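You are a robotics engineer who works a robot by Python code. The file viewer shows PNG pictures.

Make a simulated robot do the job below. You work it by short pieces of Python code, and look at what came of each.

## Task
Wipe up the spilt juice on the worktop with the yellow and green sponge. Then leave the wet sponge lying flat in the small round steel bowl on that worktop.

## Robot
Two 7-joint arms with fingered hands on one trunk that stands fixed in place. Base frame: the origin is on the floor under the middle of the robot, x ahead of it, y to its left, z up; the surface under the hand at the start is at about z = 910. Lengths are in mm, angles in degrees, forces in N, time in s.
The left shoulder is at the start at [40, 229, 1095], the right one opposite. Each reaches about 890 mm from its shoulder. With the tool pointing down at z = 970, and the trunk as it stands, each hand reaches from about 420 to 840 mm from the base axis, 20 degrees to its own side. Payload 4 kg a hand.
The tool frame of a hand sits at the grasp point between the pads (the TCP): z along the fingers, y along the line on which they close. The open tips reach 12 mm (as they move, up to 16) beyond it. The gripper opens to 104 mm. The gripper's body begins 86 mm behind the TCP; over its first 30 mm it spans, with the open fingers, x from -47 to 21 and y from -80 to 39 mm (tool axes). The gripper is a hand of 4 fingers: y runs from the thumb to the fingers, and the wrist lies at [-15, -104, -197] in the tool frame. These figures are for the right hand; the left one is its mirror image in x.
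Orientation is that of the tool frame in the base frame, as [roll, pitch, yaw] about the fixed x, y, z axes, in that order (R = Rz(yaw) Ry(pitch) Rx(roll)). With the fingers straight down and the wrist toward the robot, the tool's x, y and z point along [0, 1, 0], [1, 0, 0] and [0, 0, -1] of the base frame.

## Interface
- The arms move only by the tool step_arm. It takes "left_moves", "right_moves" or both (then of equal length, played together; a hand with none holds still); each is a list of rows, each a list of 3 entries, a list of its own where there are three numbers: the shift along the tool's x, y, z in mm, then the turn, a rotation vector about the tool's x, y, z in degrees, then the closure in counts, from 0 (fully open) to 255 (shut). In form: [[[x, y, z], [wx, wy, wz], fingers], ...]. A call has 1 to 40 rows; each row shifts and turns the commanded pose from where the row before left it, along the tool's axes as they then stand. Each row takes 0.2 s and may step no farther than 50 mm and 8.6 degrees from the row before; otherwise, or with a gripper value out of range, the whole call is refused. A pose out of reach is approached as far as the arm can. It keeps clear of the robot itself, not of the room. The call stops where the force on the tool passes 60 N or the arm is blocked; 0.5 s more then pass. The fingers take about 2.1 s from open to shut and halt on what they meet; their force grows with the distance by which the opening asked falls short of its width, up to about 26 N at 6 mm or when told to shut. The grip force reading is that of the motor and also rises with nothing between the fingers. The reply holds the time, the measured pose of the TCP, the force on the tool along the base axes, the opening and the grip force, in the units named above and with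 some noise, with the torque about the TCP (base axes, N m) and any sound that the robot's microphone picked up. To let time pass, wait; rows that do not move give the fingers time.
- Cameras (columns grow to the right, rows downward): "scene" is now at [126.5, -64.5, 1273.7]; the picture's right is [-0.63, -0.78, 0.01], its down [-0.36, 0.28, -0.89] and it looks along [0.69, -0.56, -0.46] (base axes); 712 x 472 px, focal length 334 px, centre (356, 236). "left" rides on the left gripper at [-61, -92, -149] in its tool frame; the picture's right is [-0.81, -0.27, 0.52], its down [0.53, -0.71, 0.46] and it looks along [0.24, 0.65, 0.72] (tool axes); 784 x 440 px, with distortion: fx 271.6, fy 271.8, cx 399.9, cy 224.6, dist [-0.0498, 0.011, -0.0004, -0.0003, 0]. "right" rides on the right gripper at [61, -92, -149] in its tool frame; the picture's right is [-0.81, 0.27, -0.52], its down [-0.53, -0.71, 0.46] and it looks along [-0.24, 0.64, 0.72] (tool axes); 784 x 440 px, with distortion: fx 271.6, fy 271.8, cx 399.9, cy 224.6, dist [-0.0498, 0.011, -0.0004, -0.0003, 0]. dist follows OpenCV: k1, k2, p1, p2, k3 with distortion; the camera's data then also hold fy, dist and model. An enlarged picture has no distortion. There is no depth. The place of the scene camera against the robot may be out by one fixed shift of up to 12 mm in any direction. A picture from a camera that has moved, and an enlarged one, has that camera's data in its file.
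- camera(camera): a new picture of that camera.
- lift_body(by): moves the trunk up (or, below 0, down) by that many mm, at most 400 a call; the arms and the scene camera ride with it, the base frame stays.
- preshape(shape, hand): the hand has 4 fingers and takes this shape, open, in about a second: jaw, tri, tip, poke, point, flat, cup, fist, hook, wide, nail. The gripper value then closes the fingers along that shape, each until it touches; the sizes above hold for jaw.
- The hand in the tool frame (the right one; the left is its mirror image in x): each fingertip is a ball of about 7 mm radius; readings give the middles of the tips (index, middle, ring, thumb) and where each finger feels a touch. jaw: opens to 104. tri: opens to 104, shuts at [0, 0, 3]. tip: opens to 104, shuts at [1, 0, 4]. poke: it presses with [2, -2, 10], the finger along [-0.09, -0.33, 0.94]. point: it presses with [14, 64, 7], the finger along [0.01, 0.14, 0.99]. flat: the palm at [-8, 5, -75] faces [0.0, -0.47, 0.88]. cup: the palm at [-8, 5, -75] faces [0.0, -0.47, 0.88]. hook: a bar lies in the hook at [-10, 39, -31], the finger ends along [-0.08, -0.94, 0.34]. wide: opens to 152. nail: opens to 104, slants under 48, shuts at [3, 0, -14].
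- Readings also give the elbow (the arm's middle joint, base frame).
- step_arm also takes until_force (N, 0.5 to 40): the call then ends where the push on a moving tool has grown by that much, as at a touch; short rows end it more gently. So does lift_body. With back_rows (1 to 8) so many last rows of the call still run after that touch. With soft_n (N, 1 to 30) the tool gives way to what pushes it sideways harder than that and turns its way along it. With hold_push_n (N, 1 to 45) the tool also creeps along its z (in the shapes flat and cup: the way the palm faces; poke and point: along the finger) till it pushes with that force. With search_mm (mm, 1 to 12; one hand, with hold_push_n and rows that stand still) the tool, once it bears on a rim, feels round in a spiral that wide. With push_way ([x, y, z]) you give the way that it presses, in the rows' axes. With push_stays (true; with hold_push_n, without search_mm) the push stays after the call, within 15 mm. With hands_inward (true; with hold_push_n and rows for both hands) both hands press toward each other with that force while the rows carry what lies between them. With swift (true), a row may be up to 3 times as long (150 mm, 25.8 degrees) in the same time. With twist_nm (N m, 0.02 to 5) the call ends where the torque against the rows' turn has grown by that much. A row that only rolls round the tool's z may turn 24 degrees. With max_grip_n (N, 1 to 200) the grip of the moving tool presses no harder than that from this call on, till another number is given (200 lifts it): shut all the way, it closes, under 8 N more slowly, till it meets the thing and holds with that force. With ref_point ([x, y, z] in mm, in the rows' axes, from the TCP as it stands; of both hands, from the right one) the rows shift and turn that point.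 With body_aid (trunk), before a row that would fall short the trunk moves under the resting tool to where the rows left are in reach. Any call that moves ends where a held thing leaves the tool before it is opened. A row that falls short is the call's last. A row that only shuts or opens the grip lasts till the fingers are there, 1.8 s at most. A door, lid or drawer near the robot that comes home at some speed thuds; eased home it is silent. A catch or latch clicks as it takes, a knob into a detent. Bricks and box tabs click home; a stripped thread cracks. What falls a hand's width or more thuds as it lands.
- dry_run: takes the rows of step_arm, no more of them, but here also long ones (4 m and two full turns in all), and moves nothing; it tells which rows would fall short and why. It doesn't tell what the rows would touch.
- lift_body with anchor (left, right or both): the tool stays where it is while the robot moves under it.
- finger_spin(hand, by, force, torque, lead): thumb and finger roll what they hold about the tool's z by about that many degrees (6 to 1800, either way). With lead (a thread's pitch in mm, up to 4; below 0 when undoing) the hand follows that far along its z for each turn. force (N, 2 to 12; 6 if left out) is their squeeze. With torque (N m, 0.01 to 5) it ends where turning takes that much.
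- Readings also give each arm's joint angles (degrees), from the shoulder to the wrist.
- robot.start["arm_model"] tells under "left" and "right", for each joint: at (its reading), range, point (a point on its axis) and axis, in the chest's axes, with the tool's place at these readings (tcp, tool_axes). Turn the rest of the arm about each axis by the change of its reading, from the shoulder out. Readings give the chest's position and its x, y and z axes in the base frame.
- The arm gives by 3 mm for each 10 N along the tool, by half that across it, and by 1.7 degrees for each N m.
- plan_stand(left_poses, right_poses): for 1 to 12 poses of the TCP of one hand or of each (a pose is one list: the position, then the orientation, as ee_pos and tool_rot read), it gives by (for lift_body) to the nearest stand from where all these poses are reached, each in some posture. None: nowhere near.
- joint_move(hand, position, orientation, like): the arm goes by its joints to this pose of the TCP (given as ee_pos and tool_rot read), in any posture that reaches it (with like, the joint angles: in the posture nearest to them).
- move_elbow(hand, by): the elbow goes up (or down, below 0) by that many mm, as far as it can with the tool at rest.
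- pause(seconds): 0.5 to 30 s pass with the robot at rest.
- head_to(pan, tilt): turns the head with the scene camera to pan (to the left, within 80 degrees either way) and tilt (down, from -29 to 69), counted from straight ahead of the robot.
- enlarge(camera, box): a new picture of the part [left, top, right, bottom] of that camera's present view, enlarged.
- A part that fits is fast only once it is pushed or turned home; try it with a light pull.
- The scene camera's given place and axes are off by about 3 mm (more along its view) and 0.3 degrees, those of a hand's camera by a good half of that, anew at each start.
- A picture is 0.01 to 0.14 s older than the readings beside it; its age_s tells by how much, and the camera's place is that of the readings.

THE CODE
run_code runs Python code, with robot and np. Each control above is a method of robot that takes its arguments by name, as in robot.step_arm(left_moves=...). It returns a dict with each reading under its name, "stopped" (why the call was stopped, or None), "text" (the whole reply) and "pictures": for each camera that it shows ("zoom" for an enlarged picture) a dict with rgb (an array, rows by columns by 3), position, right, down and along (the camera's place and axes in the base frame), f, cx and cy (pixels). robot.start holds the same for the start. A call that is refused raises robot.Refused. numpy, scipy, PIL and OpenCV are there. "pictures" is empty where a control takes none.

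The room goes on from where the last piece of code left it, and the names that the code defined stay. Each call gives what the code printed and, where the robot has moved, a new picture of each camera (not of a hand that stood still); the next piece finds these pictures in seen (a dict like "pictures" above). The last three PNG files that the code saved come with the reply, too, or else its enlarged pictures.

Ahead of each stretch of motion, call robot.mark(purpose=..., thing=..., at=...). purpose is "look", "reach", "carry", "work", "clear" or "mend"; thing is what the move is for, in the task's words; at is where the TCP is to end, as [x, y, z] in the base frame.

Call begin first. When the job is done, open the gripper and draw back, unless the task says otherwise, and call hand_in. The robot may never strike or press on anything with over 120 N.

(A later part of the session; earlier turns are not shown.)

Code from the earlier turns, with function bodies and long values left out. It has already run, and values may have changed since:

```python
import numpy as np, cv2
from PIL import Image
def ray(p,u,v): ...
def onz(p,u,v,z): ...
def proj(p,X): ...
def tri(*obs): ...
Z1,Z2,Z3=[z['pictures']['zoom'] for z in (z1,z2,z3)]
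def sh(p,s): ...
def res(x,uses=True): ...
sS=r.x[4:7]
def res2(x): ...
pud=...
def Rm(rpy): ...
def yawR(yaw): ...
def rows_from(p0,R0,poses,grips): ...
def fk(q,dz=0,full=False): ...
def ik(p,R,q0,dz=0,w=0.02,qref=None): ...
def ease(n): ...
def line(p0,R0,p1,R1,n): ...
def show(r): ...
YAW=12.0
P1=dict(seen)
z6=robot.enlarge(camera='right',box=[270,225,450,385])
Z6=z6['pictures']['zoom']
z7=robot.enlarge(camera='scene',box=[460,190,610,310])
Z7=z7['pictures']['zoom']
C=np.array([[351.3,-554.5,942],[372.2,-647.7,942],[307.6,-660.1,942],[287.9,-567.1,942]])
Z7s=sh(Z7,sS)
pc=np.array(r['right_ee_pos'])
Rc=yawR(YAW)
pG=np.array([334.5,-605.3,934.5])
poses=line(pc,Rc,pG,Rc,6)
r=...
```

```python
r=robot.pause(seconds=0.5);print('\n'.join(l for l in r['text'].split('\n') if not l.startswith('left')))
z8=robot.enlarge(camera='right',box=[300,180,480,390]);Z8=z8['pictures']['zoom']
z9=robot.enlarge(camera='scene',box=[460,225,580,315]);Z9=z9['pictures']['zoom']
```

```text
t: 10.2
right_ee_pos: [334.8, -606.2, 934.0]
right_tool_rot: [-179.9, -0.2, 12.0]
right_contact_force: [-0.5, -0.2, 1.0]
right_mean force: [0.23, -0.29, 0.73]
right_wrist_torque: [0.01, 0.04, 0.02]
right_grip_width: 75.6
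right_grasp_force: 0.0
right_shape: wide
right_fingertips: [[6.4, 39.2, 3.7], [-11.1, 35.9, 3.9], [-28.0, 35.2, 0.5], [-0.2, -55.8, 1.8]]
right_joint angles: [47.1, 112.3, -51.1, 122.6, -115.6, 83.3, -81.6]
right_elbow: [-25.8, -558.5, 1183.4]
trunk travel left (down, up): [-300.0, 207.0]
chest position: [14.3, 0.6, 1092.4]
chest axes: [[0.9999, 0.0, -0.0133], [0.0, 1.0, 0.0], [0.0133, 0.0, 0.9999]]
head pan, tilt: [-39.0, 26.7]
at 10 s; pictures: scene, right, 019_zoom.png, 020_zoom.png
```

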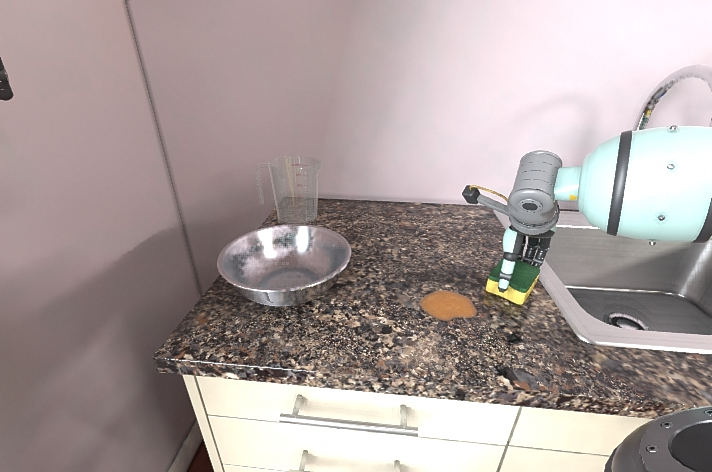

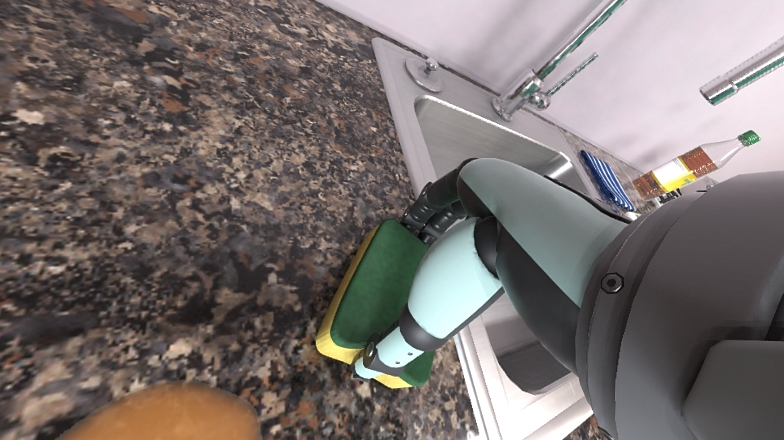

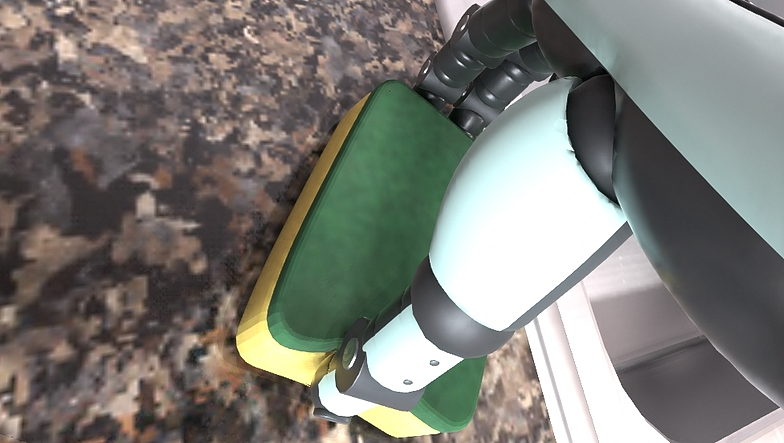

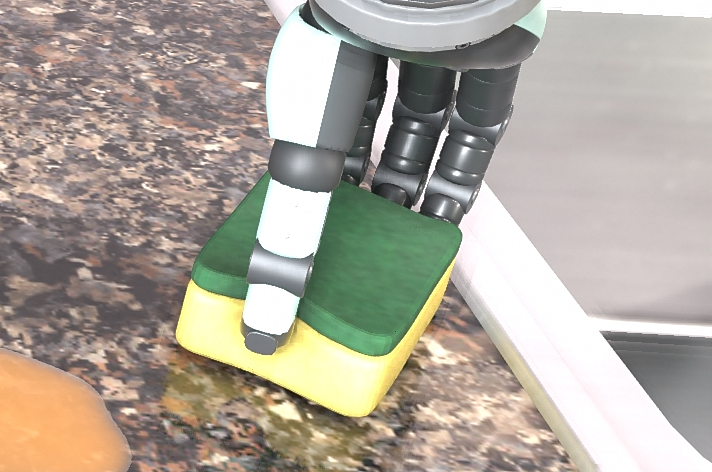

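```python
r=robot.camera(camera='scene');print(r['text'])
r=robot.step_arm(right_moves=[[[0,0,0],[0,0,0],130]]);print('\n'.join(l for l in r['text'].split('\n') if not l.startswith('left')))
z8=robot.enlarge(camera='right',box=[300,180,480,400]);Z8=z8['pictures']['zoom']
z9=robot.enlarge(camera='scene',box=[460,225,580,315]);Z9=z9['pictures']['zoom']
```

```text
taken
t: 10.9
right_ee_pos: [335.1, -606.1, 933.4]
right_tool_rot: [-179.9, -0.2, 12.0]
right_contact_force: [0.0, 0.0, 0.8]
right_mean force: [-0.01, -0.3, 0.4]
right_wrist_torque: [0.0, 0.02, -0.03]
right_grip_width: 74.3
right_grasp_force: 7.4
right_shape: wide
right_fingertips: [[6.6, 44.4, 3.4], [-10.4, 43.7, 3.9], [-28.2, 45.2, -0.1], [0.5, -47.1, 3.0]]
right_joint angles: [47.0, 112.3, -51.1, 122.6, -115.7, 83.3, -81.5]
right_elbow: [-26.6, -558.1, 1182.4]
right joints allow a turn about the tool's z of: [30.0, -60.0]
trunk travel left (down, up): [-300.0, 207.0]
chest position: [14.4, 0.5, 1092.4]
chest axes: [[0.9999, 0.0, -0.0133], [0.0, 1.0, 0.0001], [0.0133, -0.0001, 0.9999]]
head pan, tilt: [-39.0, 26.7]
at 11 s; pictures: scene, 024_zoom.png, 025_zoom.png
```

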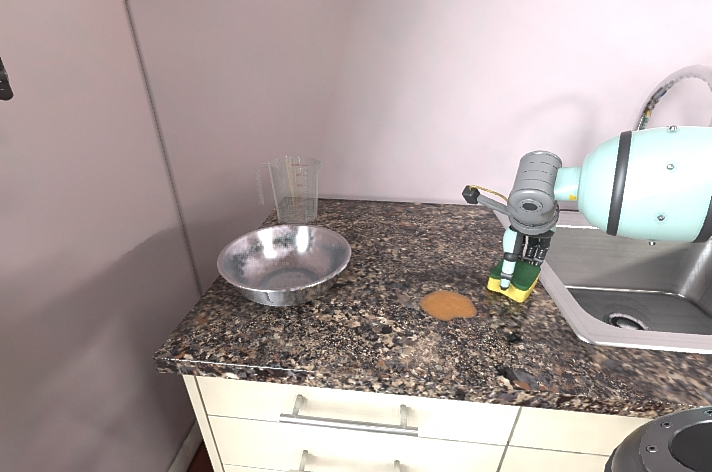

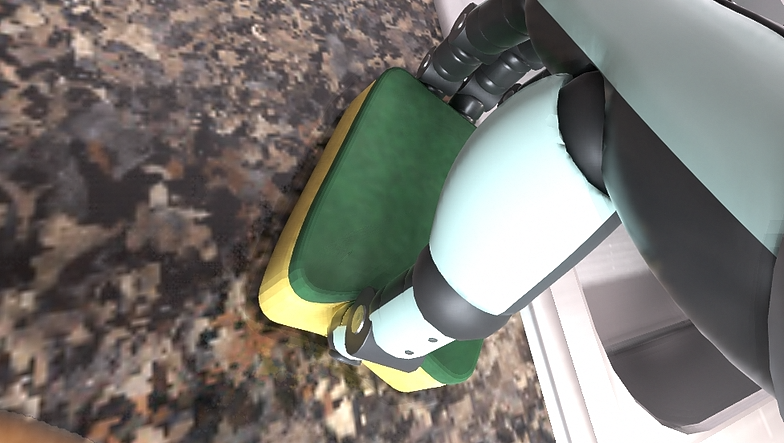

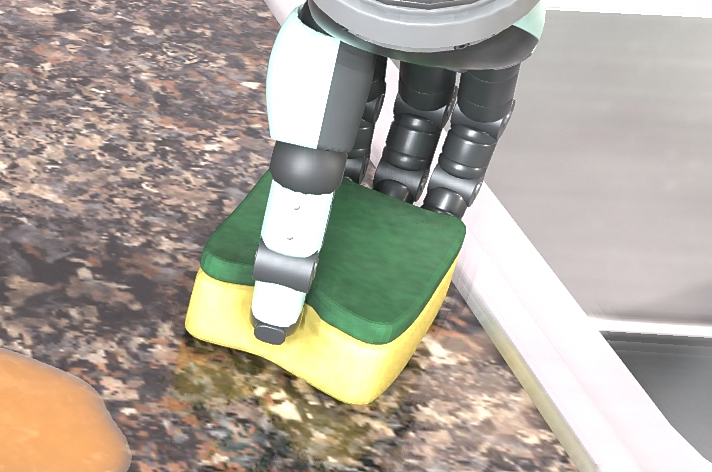

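```python
from scipy.interpolate import CubicSpline
G=130
xt=np.array([np.cos(np.radians(YAW)),np.sin(np.radians(YAW)),0]);yt=np.array([xt[1],-xt[0],0])
print('puddle from hand cam',[onz(P1['right'],*uv,911)[:2] for uv in [(97,437),(140,400),(190,381),(235,393),(247,410),(251,438)]])
pc0=np.array([366.,-465,0])
rel=np.c_[(pud-pc0)@xt,(pud-pc0)@yt];print(rel.min(0),rel.max(0))
def spline(ws,n):
    ws=np.array(ws,float);d=np.r_[0,np.cumsum(np.linalg.norm(np.diff(ws,axis=0),axis=1))]
    cs=CubicSpline(d/d[-1],ws,bc_type='natural');return [cs(s) for s in ease(n)]
def tcp_for(a,b,z): # sponge centre at (a,b) from the puddle's centre
    p=pc0+(a+5)*xt+(b+1)*yt;p[2]=z;return p
pc=np.array(r['right_ee_pos'])
pS=tcp_for(-62,20,942)
ws=[pc,pc+[-1,4,17],pc+(pS-pc)*0.45+[0,0,27],pS+[2,-10,10],pS]
pl=spline(ws,9);print(np.array(pl))
robot.mark(purpose='carry',thing='sponge to the spilt juice',at=pS.round().tolist())
r=robot.step_arm(right_moves=rows_from(pc,Rc,[(p,Rc) for p in pl],[G]*len(pl)));show(r)
z8=robot.enlarge(camera='right',box=[180,180,480,440]);Z8=z8['pictures']['zoom']
z9=robot.enlarge(camera='scene',box=[400,255,560,360]);Z9=z9['pictures']['zoom']
```

```text
puddle from hand cam [array([ 404. , -455.2]), array([ 402.6, -476.1]), array([ 389.1, -496.8]), array([ 361.5, -506.1]), array([ 347.8, -502.7]), array([ 334.2, -492.3])]
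[-43.3 -40.7] [44.3 43.8]
[[ 334.7 -604.6  943.3]
 [ 333.5 -599.3  954.3]
 [ 331.1 -586.2  961.5]
 [ 327.6 -566.9  964.1]
 [ 323.9 -546.5  964. ]
 [ 320.6 -528.5  961.8]
 [ 317.9 -514.2  956.5]
 [ 315.9 -504.   948.9]
 [ 314.6 -497.4  942. ]]
stopped None
t 13.6
right_ee_pos [314.6, -495.6, 943.8]
right_tool_rot [180.0, -0.2, 12.0]
right_contact_force [0.8, -0.5, 0.2]
right_wrist_torque [0.0, -0.01, 0.01]
right_grip_width 74.7
right_grasp_force 0.3
right_fingertips [[5.8, 40.0, 4.4], [-11.3, 38.6, 3.9], [-27.7, 35.8, -0.6], [-0.1, -51.9, 3.1]]
right_joint angles [47.9, 107.1, -43.6, 140.2, -112.4, 100.1, -65.8]
right_elbow [-7.2, -563.6, 1166.7]
chest position [14.6, 0.0, 1097.1]
at 14 s; pictures: scene, right, 028_zoom.png, 029_zoom.png
```

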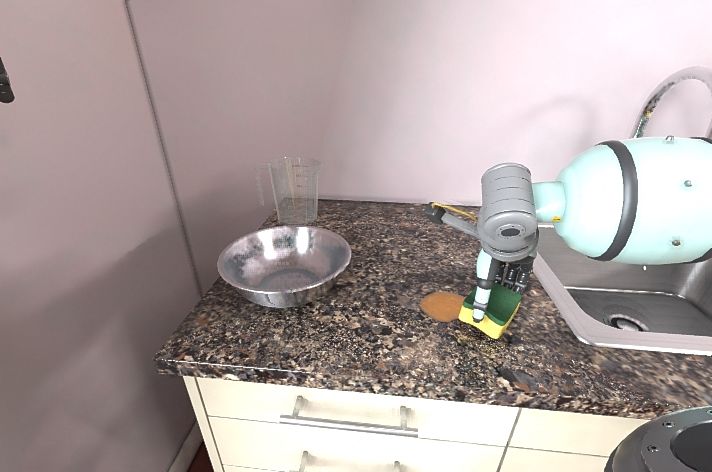

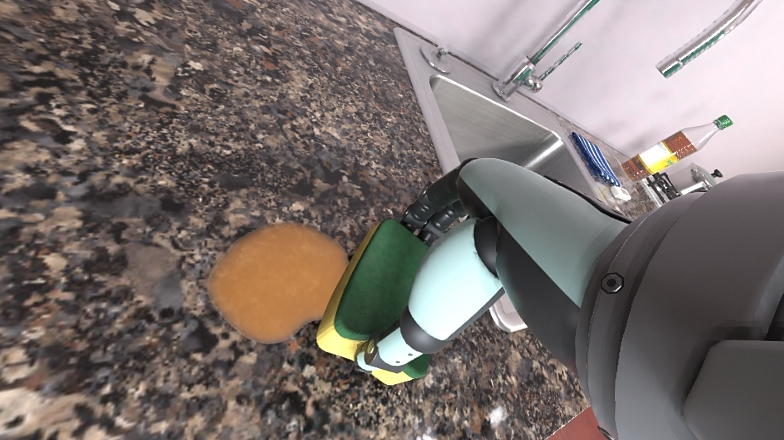

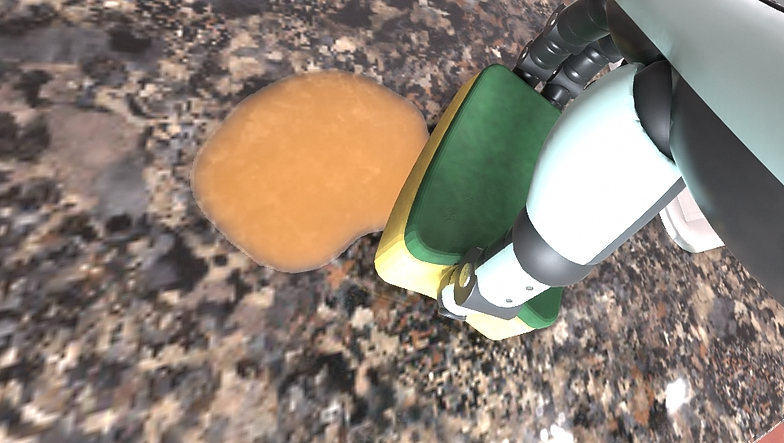

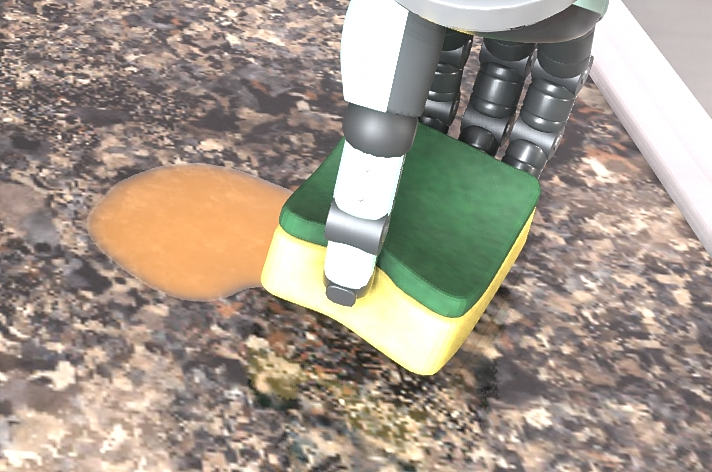

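```python
pc=np.array(r['right_ee_pos'])
test=[tcp_for(-62,20,931),tcp_for(50,22,931),tcp_for(50,-15,931),tcp_for(0,-15,931),tcp_for(-35,-15,931),tcp_for(-45,0,931)]
print(robot.dry_run(right_moves=rows_from(pc,Rc,[(p,Rc) for p in test],[G]*len(test)))['text'])
robot.mark(purpose='work',thing='wipe the spilt juice with the sponge',at=tcp_for(-30,-15,931).round().tolist())
r=robot.step_arm(right_moves=[[[0,0,4],[0,0,0],G]]*2+[[[0,0,2],[0,0,0],G]]*4,until_force=4);print('\n'.join(l for l in r['text'].split('\n') if not l.startswith('left')))
z9=robot.enlarge(camera='scene',box=[400,255,560,360]);Z9=z9['pictures']['zoom']
```

```text
every row is in reach
right fingertips at the last pose, as now bent (base frame): [[342.0, -514.0, 926.0], [325.0, -516.0, 926.0], [308.0, -516.0, 930.0], [317.0, -425.0, 928.0]]
t: 15.6
right_ee_pos: [313.3, -496.4, 929.3]
right_tool_rot: [-179.9, -0.2, 11.9]
right_contact_force: [0.2, 1.0, 2.4]
right_wrist_torque: [0.04, 0.04, -0.01]
right_grip_width: 74.9
right_grasp_force: 1.0
right_shape: wide
right_fingertips: [[5.8, 40.0, 4.4], [-11.3, 38.6, 3.9], [-27.7, 35.8, -0.6], [-0.2, -51.9, 1.3]]
right_joint angles: [46.6, 107.3, -45.6, 140.6, -114.4, 98.1, -64.4]
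right_elbow: [-6.7, -563.0, 1167.9]
right joints allow a turn about the tool's z of: [20.0, -80.0]
trunk travel left (down, up): [-302.0, 205.0]
chest position: [14.4, 0.2, 1097.1]
chest axes: [[0.9999, 0.0, -0.0133], [0.0, 1.0, -0.0001], [0.0133, 0.0001, 0.9999]]
head pan, tilt: [-39.0, 26.7]
stopped in row 6 (right hand): the force on the tool changed by as much as was asked; the commanded pose now lies on the row's line, as far along as the tool got
at 16 s; pictures: scene, right, 033_zoom.png
```

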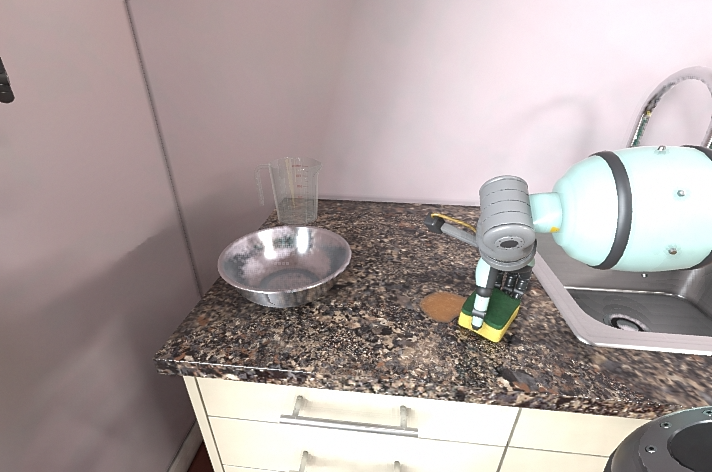

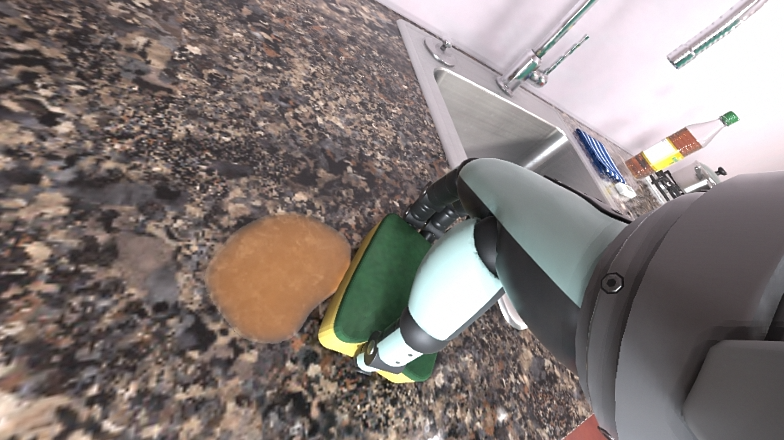

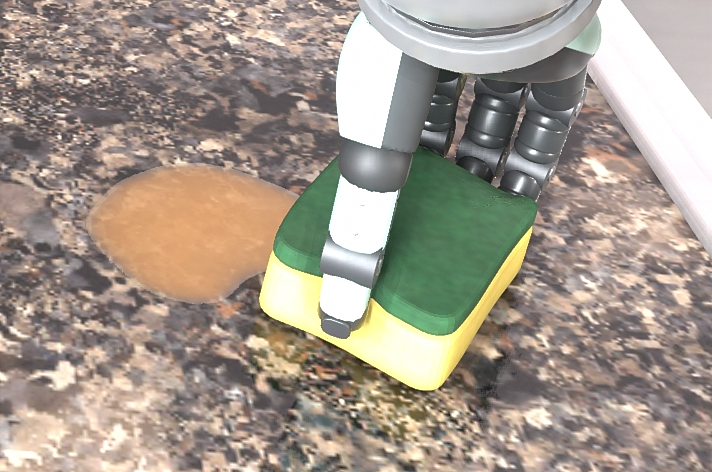

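```python
def path2d(ws,step):
    ws=np.array(ws,float);d=np.r_[0,np.cumsum(np.linalg.norm(np.diff(ws,axis=0),axis=1))]
    cs=CubicSpline(d,ws,bc_type='natural');u=np.linspace(0,d[-1],400);P=cs(u)
    s=np.r_[0,np.cumsum(np.linalg.norm(np.diff(P,axis=0),axis=1))];n=int(np.ceil(s[-1]/step))
    ss=np.linspace(0,s[-1],n+1);return np.c_[np.interp(ss,s,P[:,0]),np.interp(ss,s,P[:,1])]
pc=np.array(r['right_ee_pos']);a0=(pc-pc0)@xt-5;b0=(pc-pc0)@yt-1;print(a0,b0)
W=path2d([(a0,b0),(-30,22),(0,23),(30,22),(50,14),(54,2),(48,-10),(28,-16),(0,-17),(-20,-16),(-38,-13)],7)
D=np.diff(W,axis=0);print(len(D))
r=robot.step_arm(right_moves=[[[float(d[0]),float(d[1]),0],[0,0,0],G] for d in D],hold_push_n=3);print('\n'.join(l for l in r['text'].split('\n') if not l.startswith('left')))
z8=robot.enlarge(camera='right',box=[150,130,480,400]);Z8=z8['pictures']['zoom']
z9=robot.enlarge(camera='scene',box=[380,245,560,365]);Z9=z9['pictures']['zoom']
```

```text
-63.07680565034919 18.75688855694556
33
t: 22.6
right_ee_pos: [331.0, -460.4, 929.5]
right_tool_rot: [180.0, -0.2, 12.0]
right_contact_force: [1.8, 0.5, 2.5]
right_wrist_torque: [0.02, 0.02, -0.03]
right_grip_width: 74.7
right_grasp_force: 0.3
right_shape: wide
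right_fingertips: [[4.7, 42.2, 3.7], [-11.3, 38.6, 3.9], [-27.7, 35.8, -0.6], [2.5, -52.8, 2.8]]
right_joint angles: [81.7, 94.0, -74.0, 141.6, -116.4, 113.7, -62.1]
right_elbow: [45.2, -575.9, 1105.0]
right joints allow a turn about the tool's z of: [0.0, -80.0]
trunk travel left (down, up): [-302.0, 205.0]
chest position: [14.2, 0.2, 1097.1]
chest axes: [[0.9999, 0.0, -0.0131], [0.0, 1.0, -0.0002], [0.0131, 0.0002, 0.9999]]
head pan, tilt: [-39.0, 26.7]
at 23 s; pictures: scene, right, 036_zoom.png, 037_zoom.png
```

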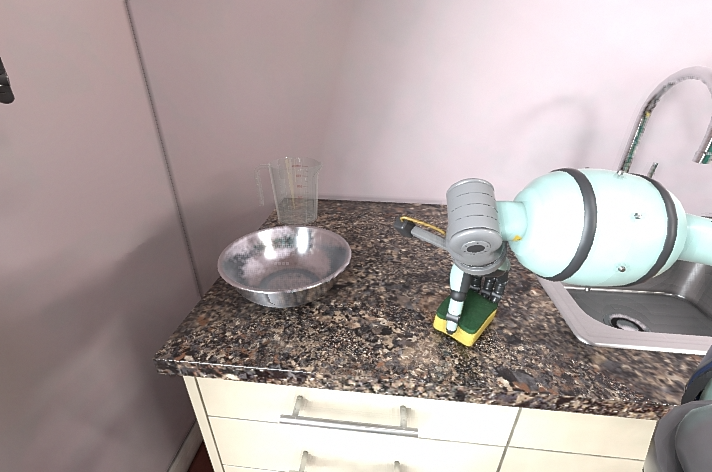

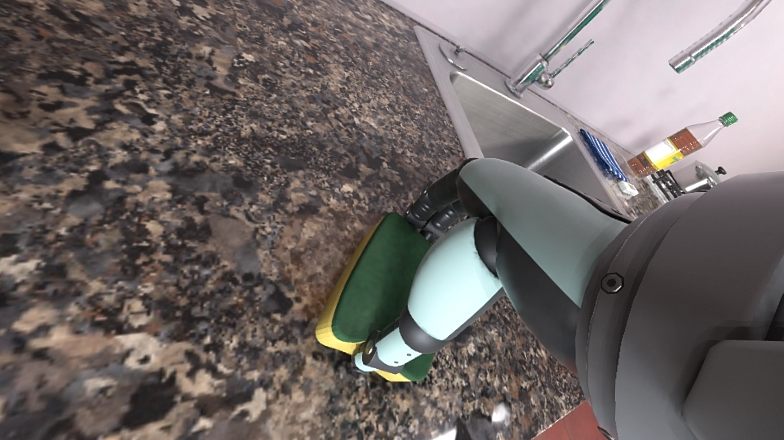

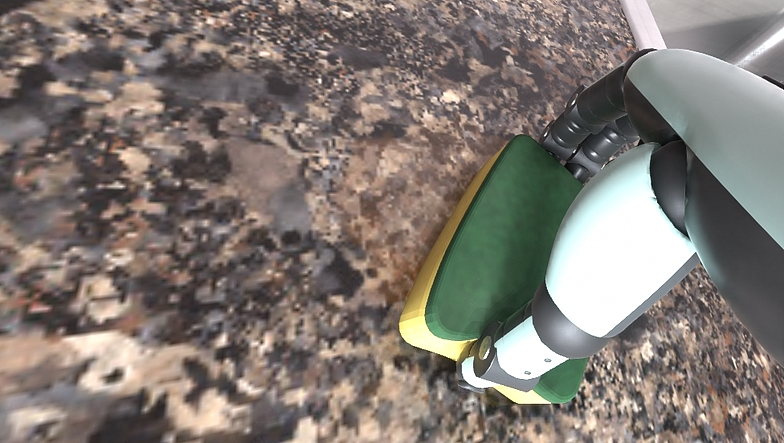

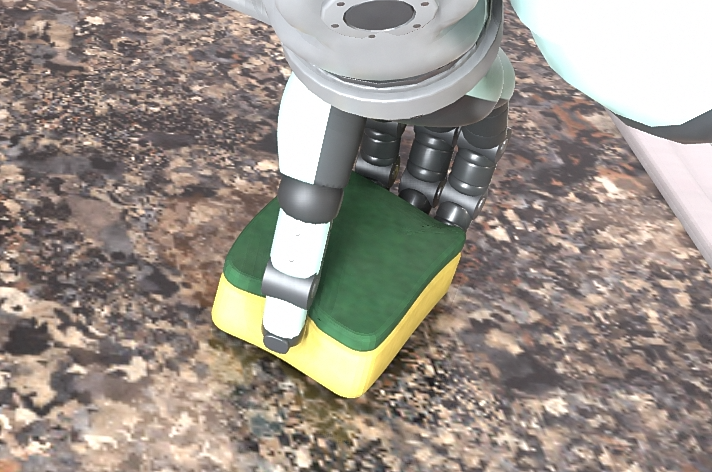

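```python
def ortho(p,z=911,c=(366,-465),half=110,res=0.4,outline=True):
    n=int(2*half/res);g=(np.arange(n)+.5)*res-half
    A,B=np.meshgrid(-g,g)   # columns: -a to the right ; rows: -b downward
    B=-B
    X=np.array([c[0],c[1],z])+A[...,None]*xt+B[...,None]*yt
    uv=proj(p,X.reshape(-1,3)).reshape(n,n,2).astype(np.float32)
    im=cv2.remap(np.ascontiguousarray(p['rgb']),uv[...,0],uv[...,1],cv2.INTER_LINEAR)
    if outline:
        q=np.c_[(half-(pud-pc0)@xt)/res,(half-(pud-pc0)@yt)/res].astype(np.int32)
        for k in q: cv2.circle(im,tuple(int(v) for v in k),2,(0,255,255),-1)
    return im
def orange(im,s=8):
    f=cv2.GaussianBlur(im.astype(np.float32),(0,0),s)+1
    v=(f[...,0]-f[...,2])/f.sum(2)
    return cv2.applyColorMap(np.clip(v*255/0.25,0,255).astype(np.uint8),cv2.COLORMAP_JET)[...,::-1]
o1=ortho(Z8);o0=ortho(sh(Z1,sS))
Image.fromarray(np.vstack([np.hstack([o0,o1]),np.hstack([orange(o0),orange(o1)])])).save('o.png')
Zpass1=Z8
```

```text
at 23 s; pictures: o.png
```

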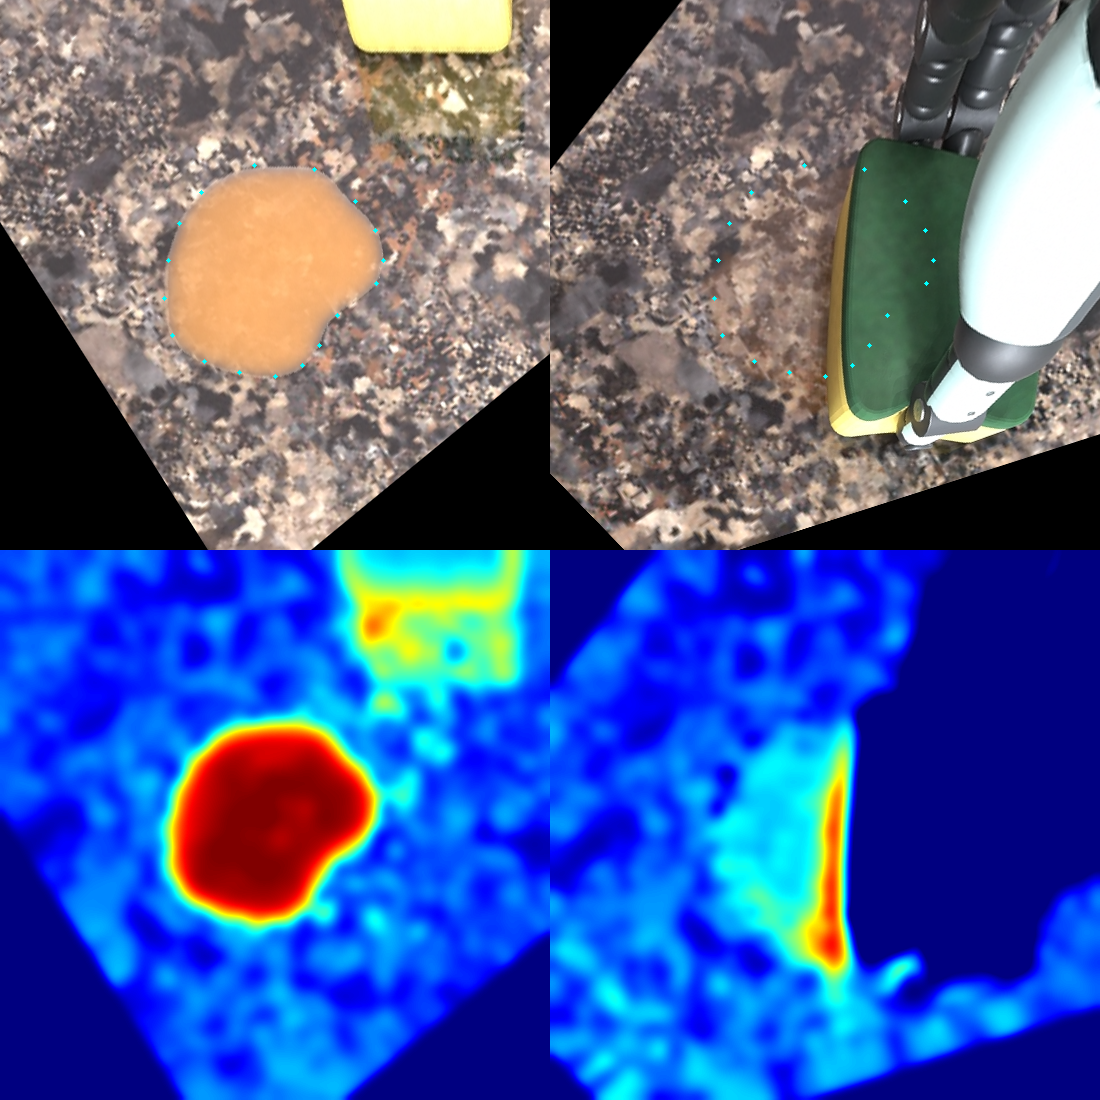

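```python
pc=np.array(r['right_ee_pos']);a0=(pc-pc0)@xt-5;b0=(pc-pc0)@yt-1;print(a0,b0)
W=path2d([(a0,b0),(0,-13),(35,-11),(50,3),(35,18),(0,20),(-32,19),(-44,6),(-30,-7),(0,-10),(35,-9),(50,3),(35,16),(0,17),(-35,17),(-72,20)],12.5)
D=np.diff(W,axis=0);print(len(D))
rows=[[[float(d[0]),float(d[1]),0],[0,0,0],G] for d in D]
d=robot.dry_run(right_moves=rows);print(d['text'])
if d['text'].startswith('every row'):
    r=robot.step_arm(right_moves=rows,hold_push_n=4);print('\n'.join(l for l in r['text'].split('\n') if not l.startswith('left')))
    z8=robot.enlarge(camera='right',box=[120,150,420,400]);Z8=z8['pictures']['zoom']
    z9=robot.enlarge(camera='scene',box=[380,245,560,365]);Z9=z9['pictures']['zoom']
    o1=ortho(Z8);o0=ortho(sh(Z9,sS))
    Image.fromarray(np.vstack([np.hstack([o0,o1]),np.hstack([orange(o0),orange(o1)])])).save('o.png')
    Image.fromarray(Z8['rgb']).save('h.png');Image.fromarray(Z9['rgb']).save('s.png')
```

```text
-38.2787722479215 -12.776388141997105
36
every row is in reach
right fingertips at the last pose, as now bent (base frame): [[320.0, -540.0, 924.0], [304.0, -540.0, 924.0], [286.0, -541.0, 928.0], [297.0, -447.0, 926.0]]
t: 30.3
right_ee_pos: [307.6, -499.1, 926.1]
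right_tool_rot: [180.0, -0.3, 12.0]
right_contact_force: [1.6, 0.5, 4.9]
right_wrist_torque: [0.05, 0.0, -0.01]
right_grip_width: 74.6
right_grasp_force: 0.4
right_shape: wide
right_fingertips: [[6.0, 41.7, 4.0], [-11.3, 38.6, 3.9], [-27.7, 35.8, -0.6], [2.5, -52.8, 2.8]]
right_joint angles: [75.1, 104.4, -70.2, 141.5, -118.2, 104.8, -68.7]
right_elbow: [-13.1, -570.0, 1121.3]
right joints allow a turn about the tool's z of: [10.0, -80.0]
trunk travel left (down, up): [-302.0, 205.0]
chest position: [14.5, 0.5, 1097.1]
chest axes: [[0.9999, 0.0, -0.0133], [0.0, 1.0, -0.0004], [0.0133, 0.0004, 0.9999]]
head pan, tilt: [-39.0, 26.7]
at 30 s; pictures: scene, right, o.png, h.png, s.png
```

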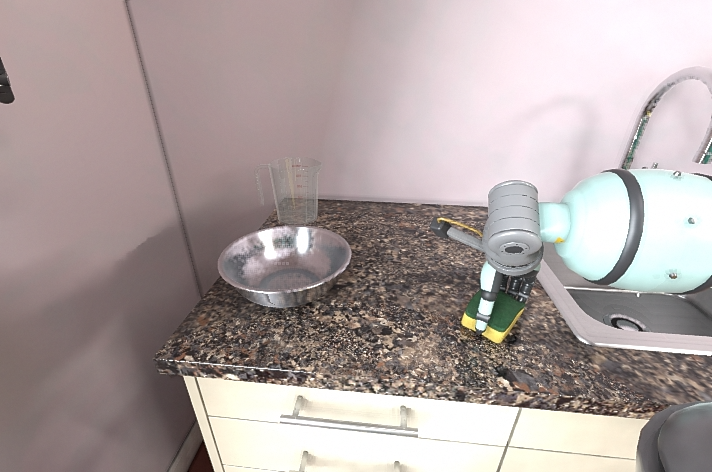

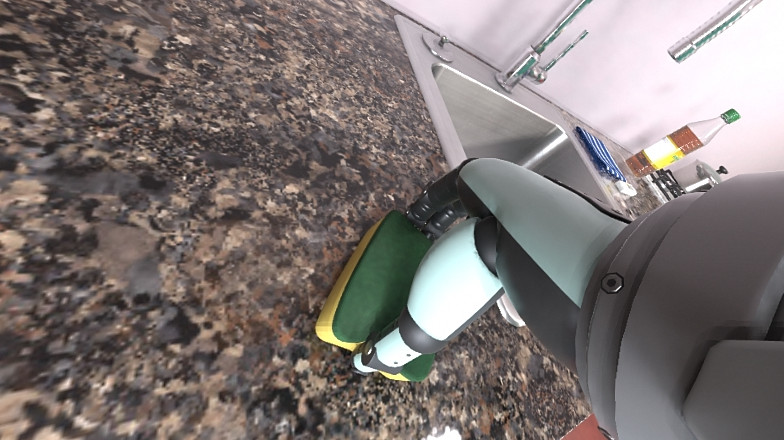

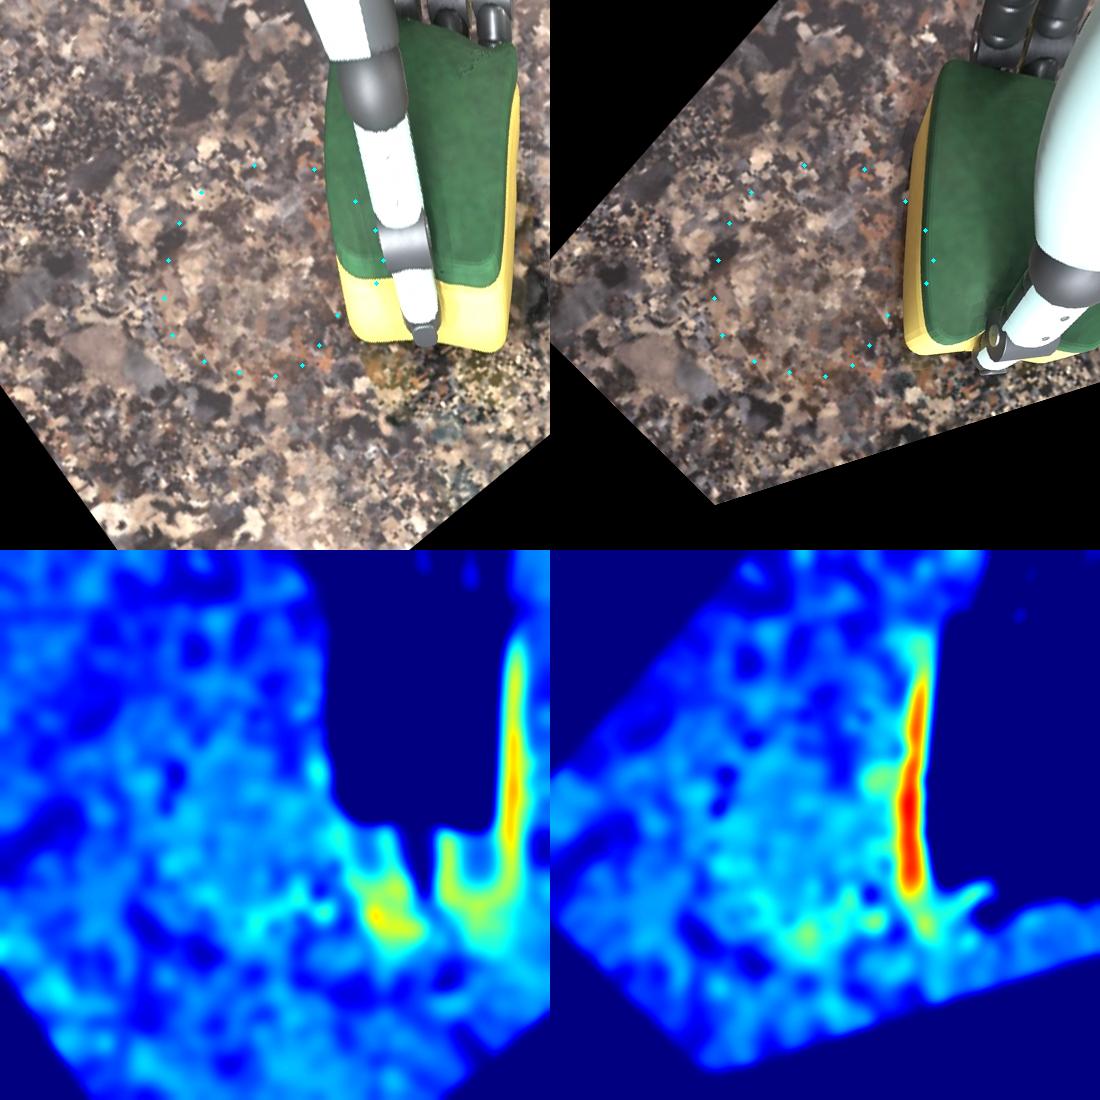

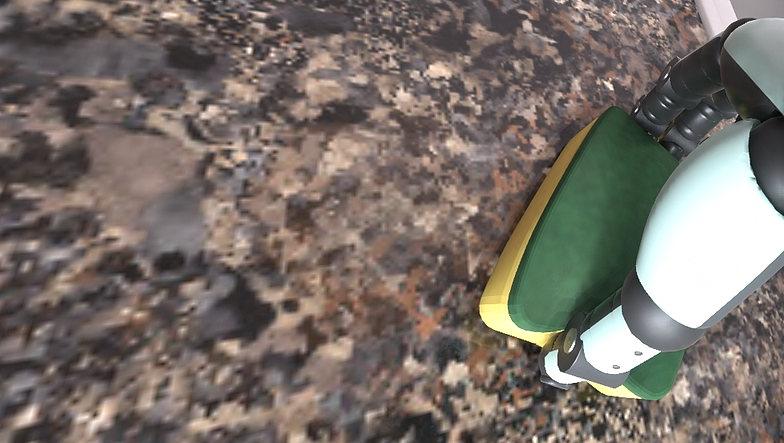

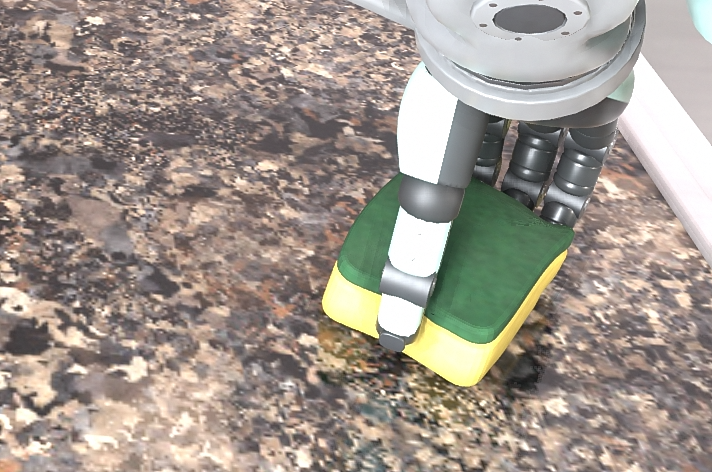

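```python
from scipy import ndimage as ndi
def film(im):
    f=cv2.GaussianBlur(im.astype(np.float32),(0,0),1.2)
    v=(f[...,0]-f[...,2])
    lo=ndi.percentile_filter(v[::2,::2],8,size=19)
    return lo
def col(v,a=-5,b=35): return cv2.resize(cv2.applyColorMap(np.clip((v-a)*255/(b-a),0,255).astype(np.uint8),cv2.COLORMAP_JET)[...,::-1],(550,550))
Zpass2=Z8;Spass2=Z9
oa=ortho(Zpass1,outline=False);ob=ortho(Zpass2,outline=False);oc=ortho(sh(Spass2,sS),outline=False)
Image.fromarray(np.vstack([np.hstack([oa,ob,oc]),np.hstack([col(film(oa)),col(film(ob)),col(film(oc))])])).save('o.png')
for o in (oa,ob,oc):
    f=film(o);print([round(float(f[int((110-b)/.8),int((110-a)/.8)]),1) for a,b in [(15,0),(15,-25),(10,-35),(15,25),(-10,0),(-10,-25),(70,0),(70,40),(20,70),(20,-70)]])
```

```text
[26.0, 28.8, 32.8, 23.7, -9.5, -10.1, 3.2, 1.3, 2.8, 10.5]
[16.0, 18.7, 20.7, 12.6, 20.0, 10.8, 4.0, 0.8, 3.5, 9.6]
[17.5, 18.7, 21.5, 16.2, 21.6, 11.8, 7.8, 3.6, 4.8, 11.5]
at 30 s; pictures: o.png
```

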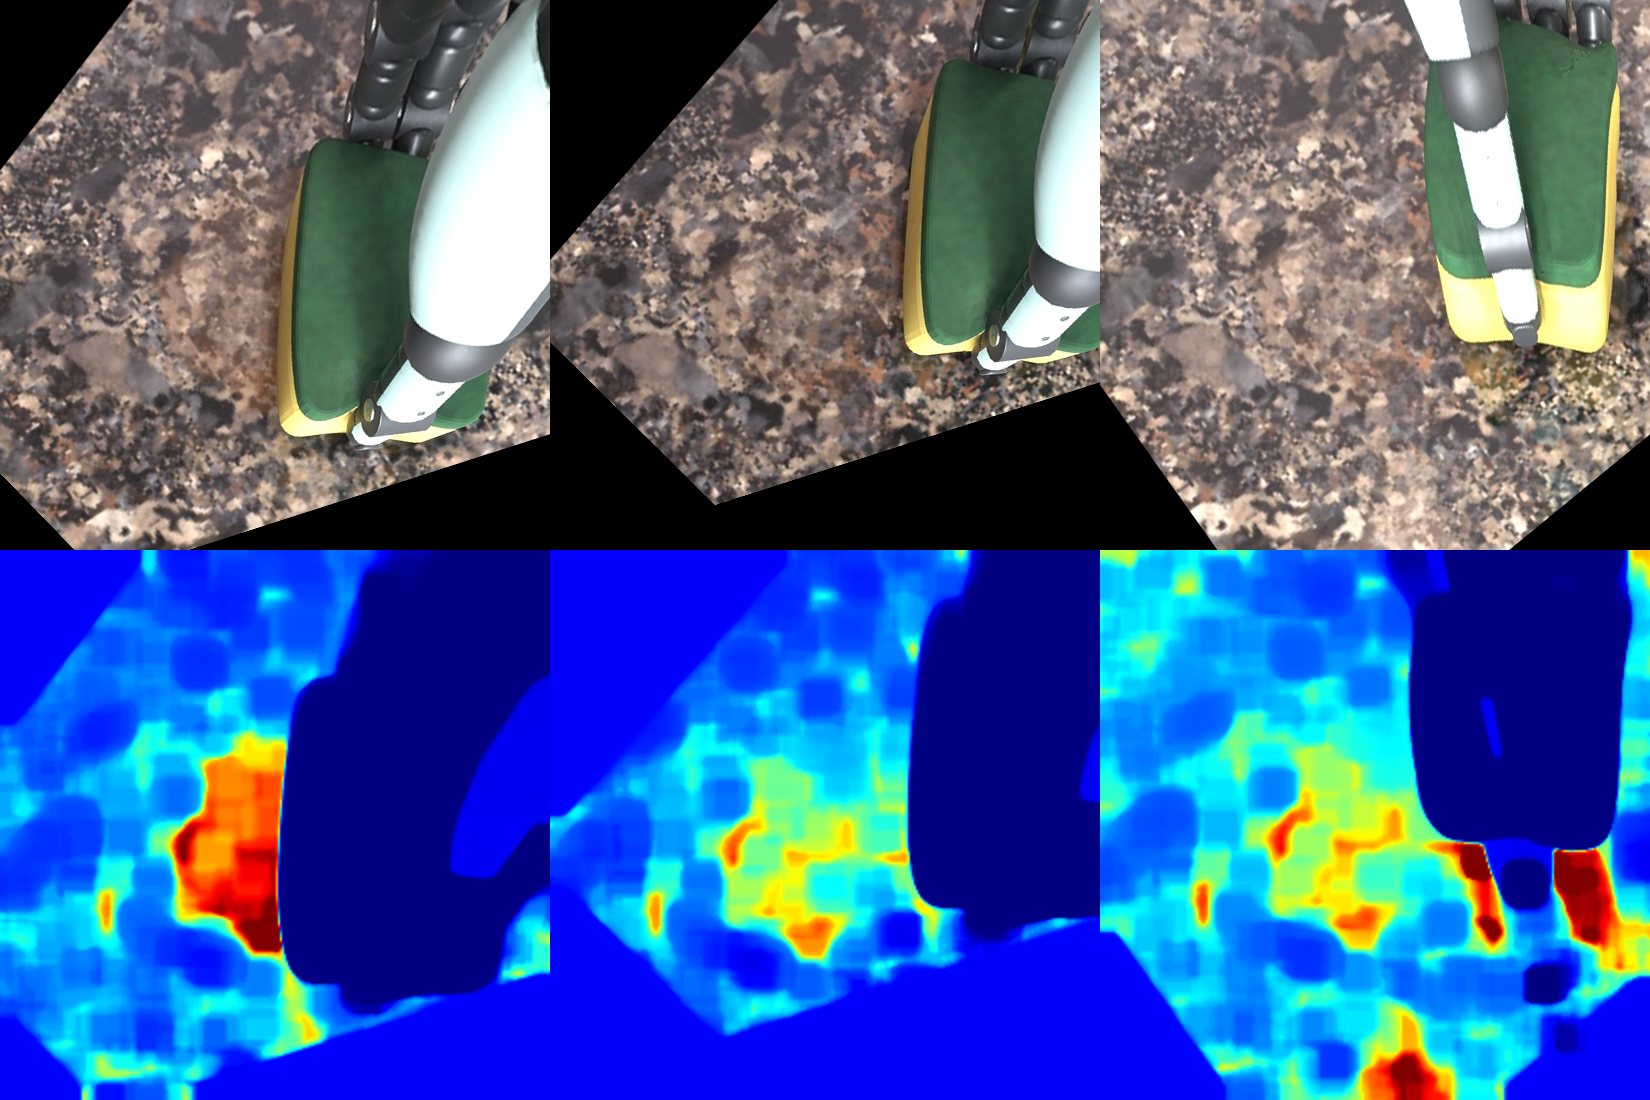

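```python
pc=np.array(r['right_ee_pos']);a0=(pc-pc0)@xt-5;b0=(pc-pc0)@yt-1;print(a0,b0)
ws=[(a0,b0),(-45,3)]
for th in np.arange(225,225+3*360+46,45):
    ws.append((-1+28*np.cos(np.radians(th)),-4+14*np.sin(np.radians(th))))
ws+=[(35,-14),(60,0),(80,18)]
W=path2d(ws,15.5);D=np.diff(W,axis=0);print(len(D))
rows=[[[float(d[0]),float(d[1]),0],[0,0,0],G] for d in D]
d=robot.dry_run(right_moves=rows);print(d['text'])
def report(o):
    f=film(o);print([round(float(f[int((110-b)/.8),int((110-a)/.8)]),1) for a,b in [(15,0),(15,-25),(10,-35),(15,25),(-10,0),(-10,-25),(70,0),(70,40),(20,70),(20,-70)]])
if d['text'].startswith('every row'):
    r=robot.step_arm(right_moves=rows,hold_push_n=4);print('\n'.join(l for l in r['text'].split('\n') if not l.startswith('left')))
    z9=robot.enlarge(camera='scene',box=[360,245,540,365]);Z9=z9['pictures']['zoom']
    od=ortho(sh(Z9,sS),outline=False);report(oc);report(od)
    Image.fromarray(np.vstack([np.hstack([oc,od]),np.hstack([col(film(oc)),col(film(od))])])).save('o.png')
    Image.fromarray(Z9['rgb']).save('s.png')
```

```text
-69.21360853973982 20.212790441265653
38
every row is in reach
right fingertips at the last pose, as now bent (base frame): [[466.0, -506.0, 921.0], [449.0, -507.0, 921.0], [432.0, -507.0, 925.0], [443.0, -414.0, 923.0]]
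t: 38.3
right_ee_pos: [450.1, -465.9, 925.8]
right_tool_rot: [-179.8, 0.0, 12.1]
right_contact_force: [-2.2, 1.9, 4.2]
right_wrist_torque: [0.05, 0.05, 0.02]
right_grip_width: 74.6
right_grasp_force: 0.6
right_shape: wide
right_fingertips: [[4.6, 40.4, 5.1], [-11.3, 38.6, 3.9], [-27.7, 35.8, -0.6], [-1.1, -52.6, 2.1]]
right_joint angles: [79.7, 76.5, -72.5, 119.3, -123.2, 113.6, -69.1]
right_elbow: [148.7, -560.3, 1085.9]
right joints allow a turn about the tool's z of: [260.0, -90.0]
trunk travel left (down, up): [-302.0, 205.0]
chest position: [14.3, 0.5, 1097.1]
chest axes: [[0.9999, 0.0, -0.0131], [0.0, 1.0, -0.0004], [0.0131, 0.0004, 0.9999]]
head pan, tilt: [-39.0, 26.7]
[17.5, 18.7, 21.5, 16.2, 21.6, 11.8, 7.8, 3.6, 4.8, 11.5]
[15.3, 14.8, 18.6, 10.4, 17.3, 9.0, -14.8, -10.0, 4.9, 10.4]
at 38 s; pictures: scene, right, o.png, s.png
```

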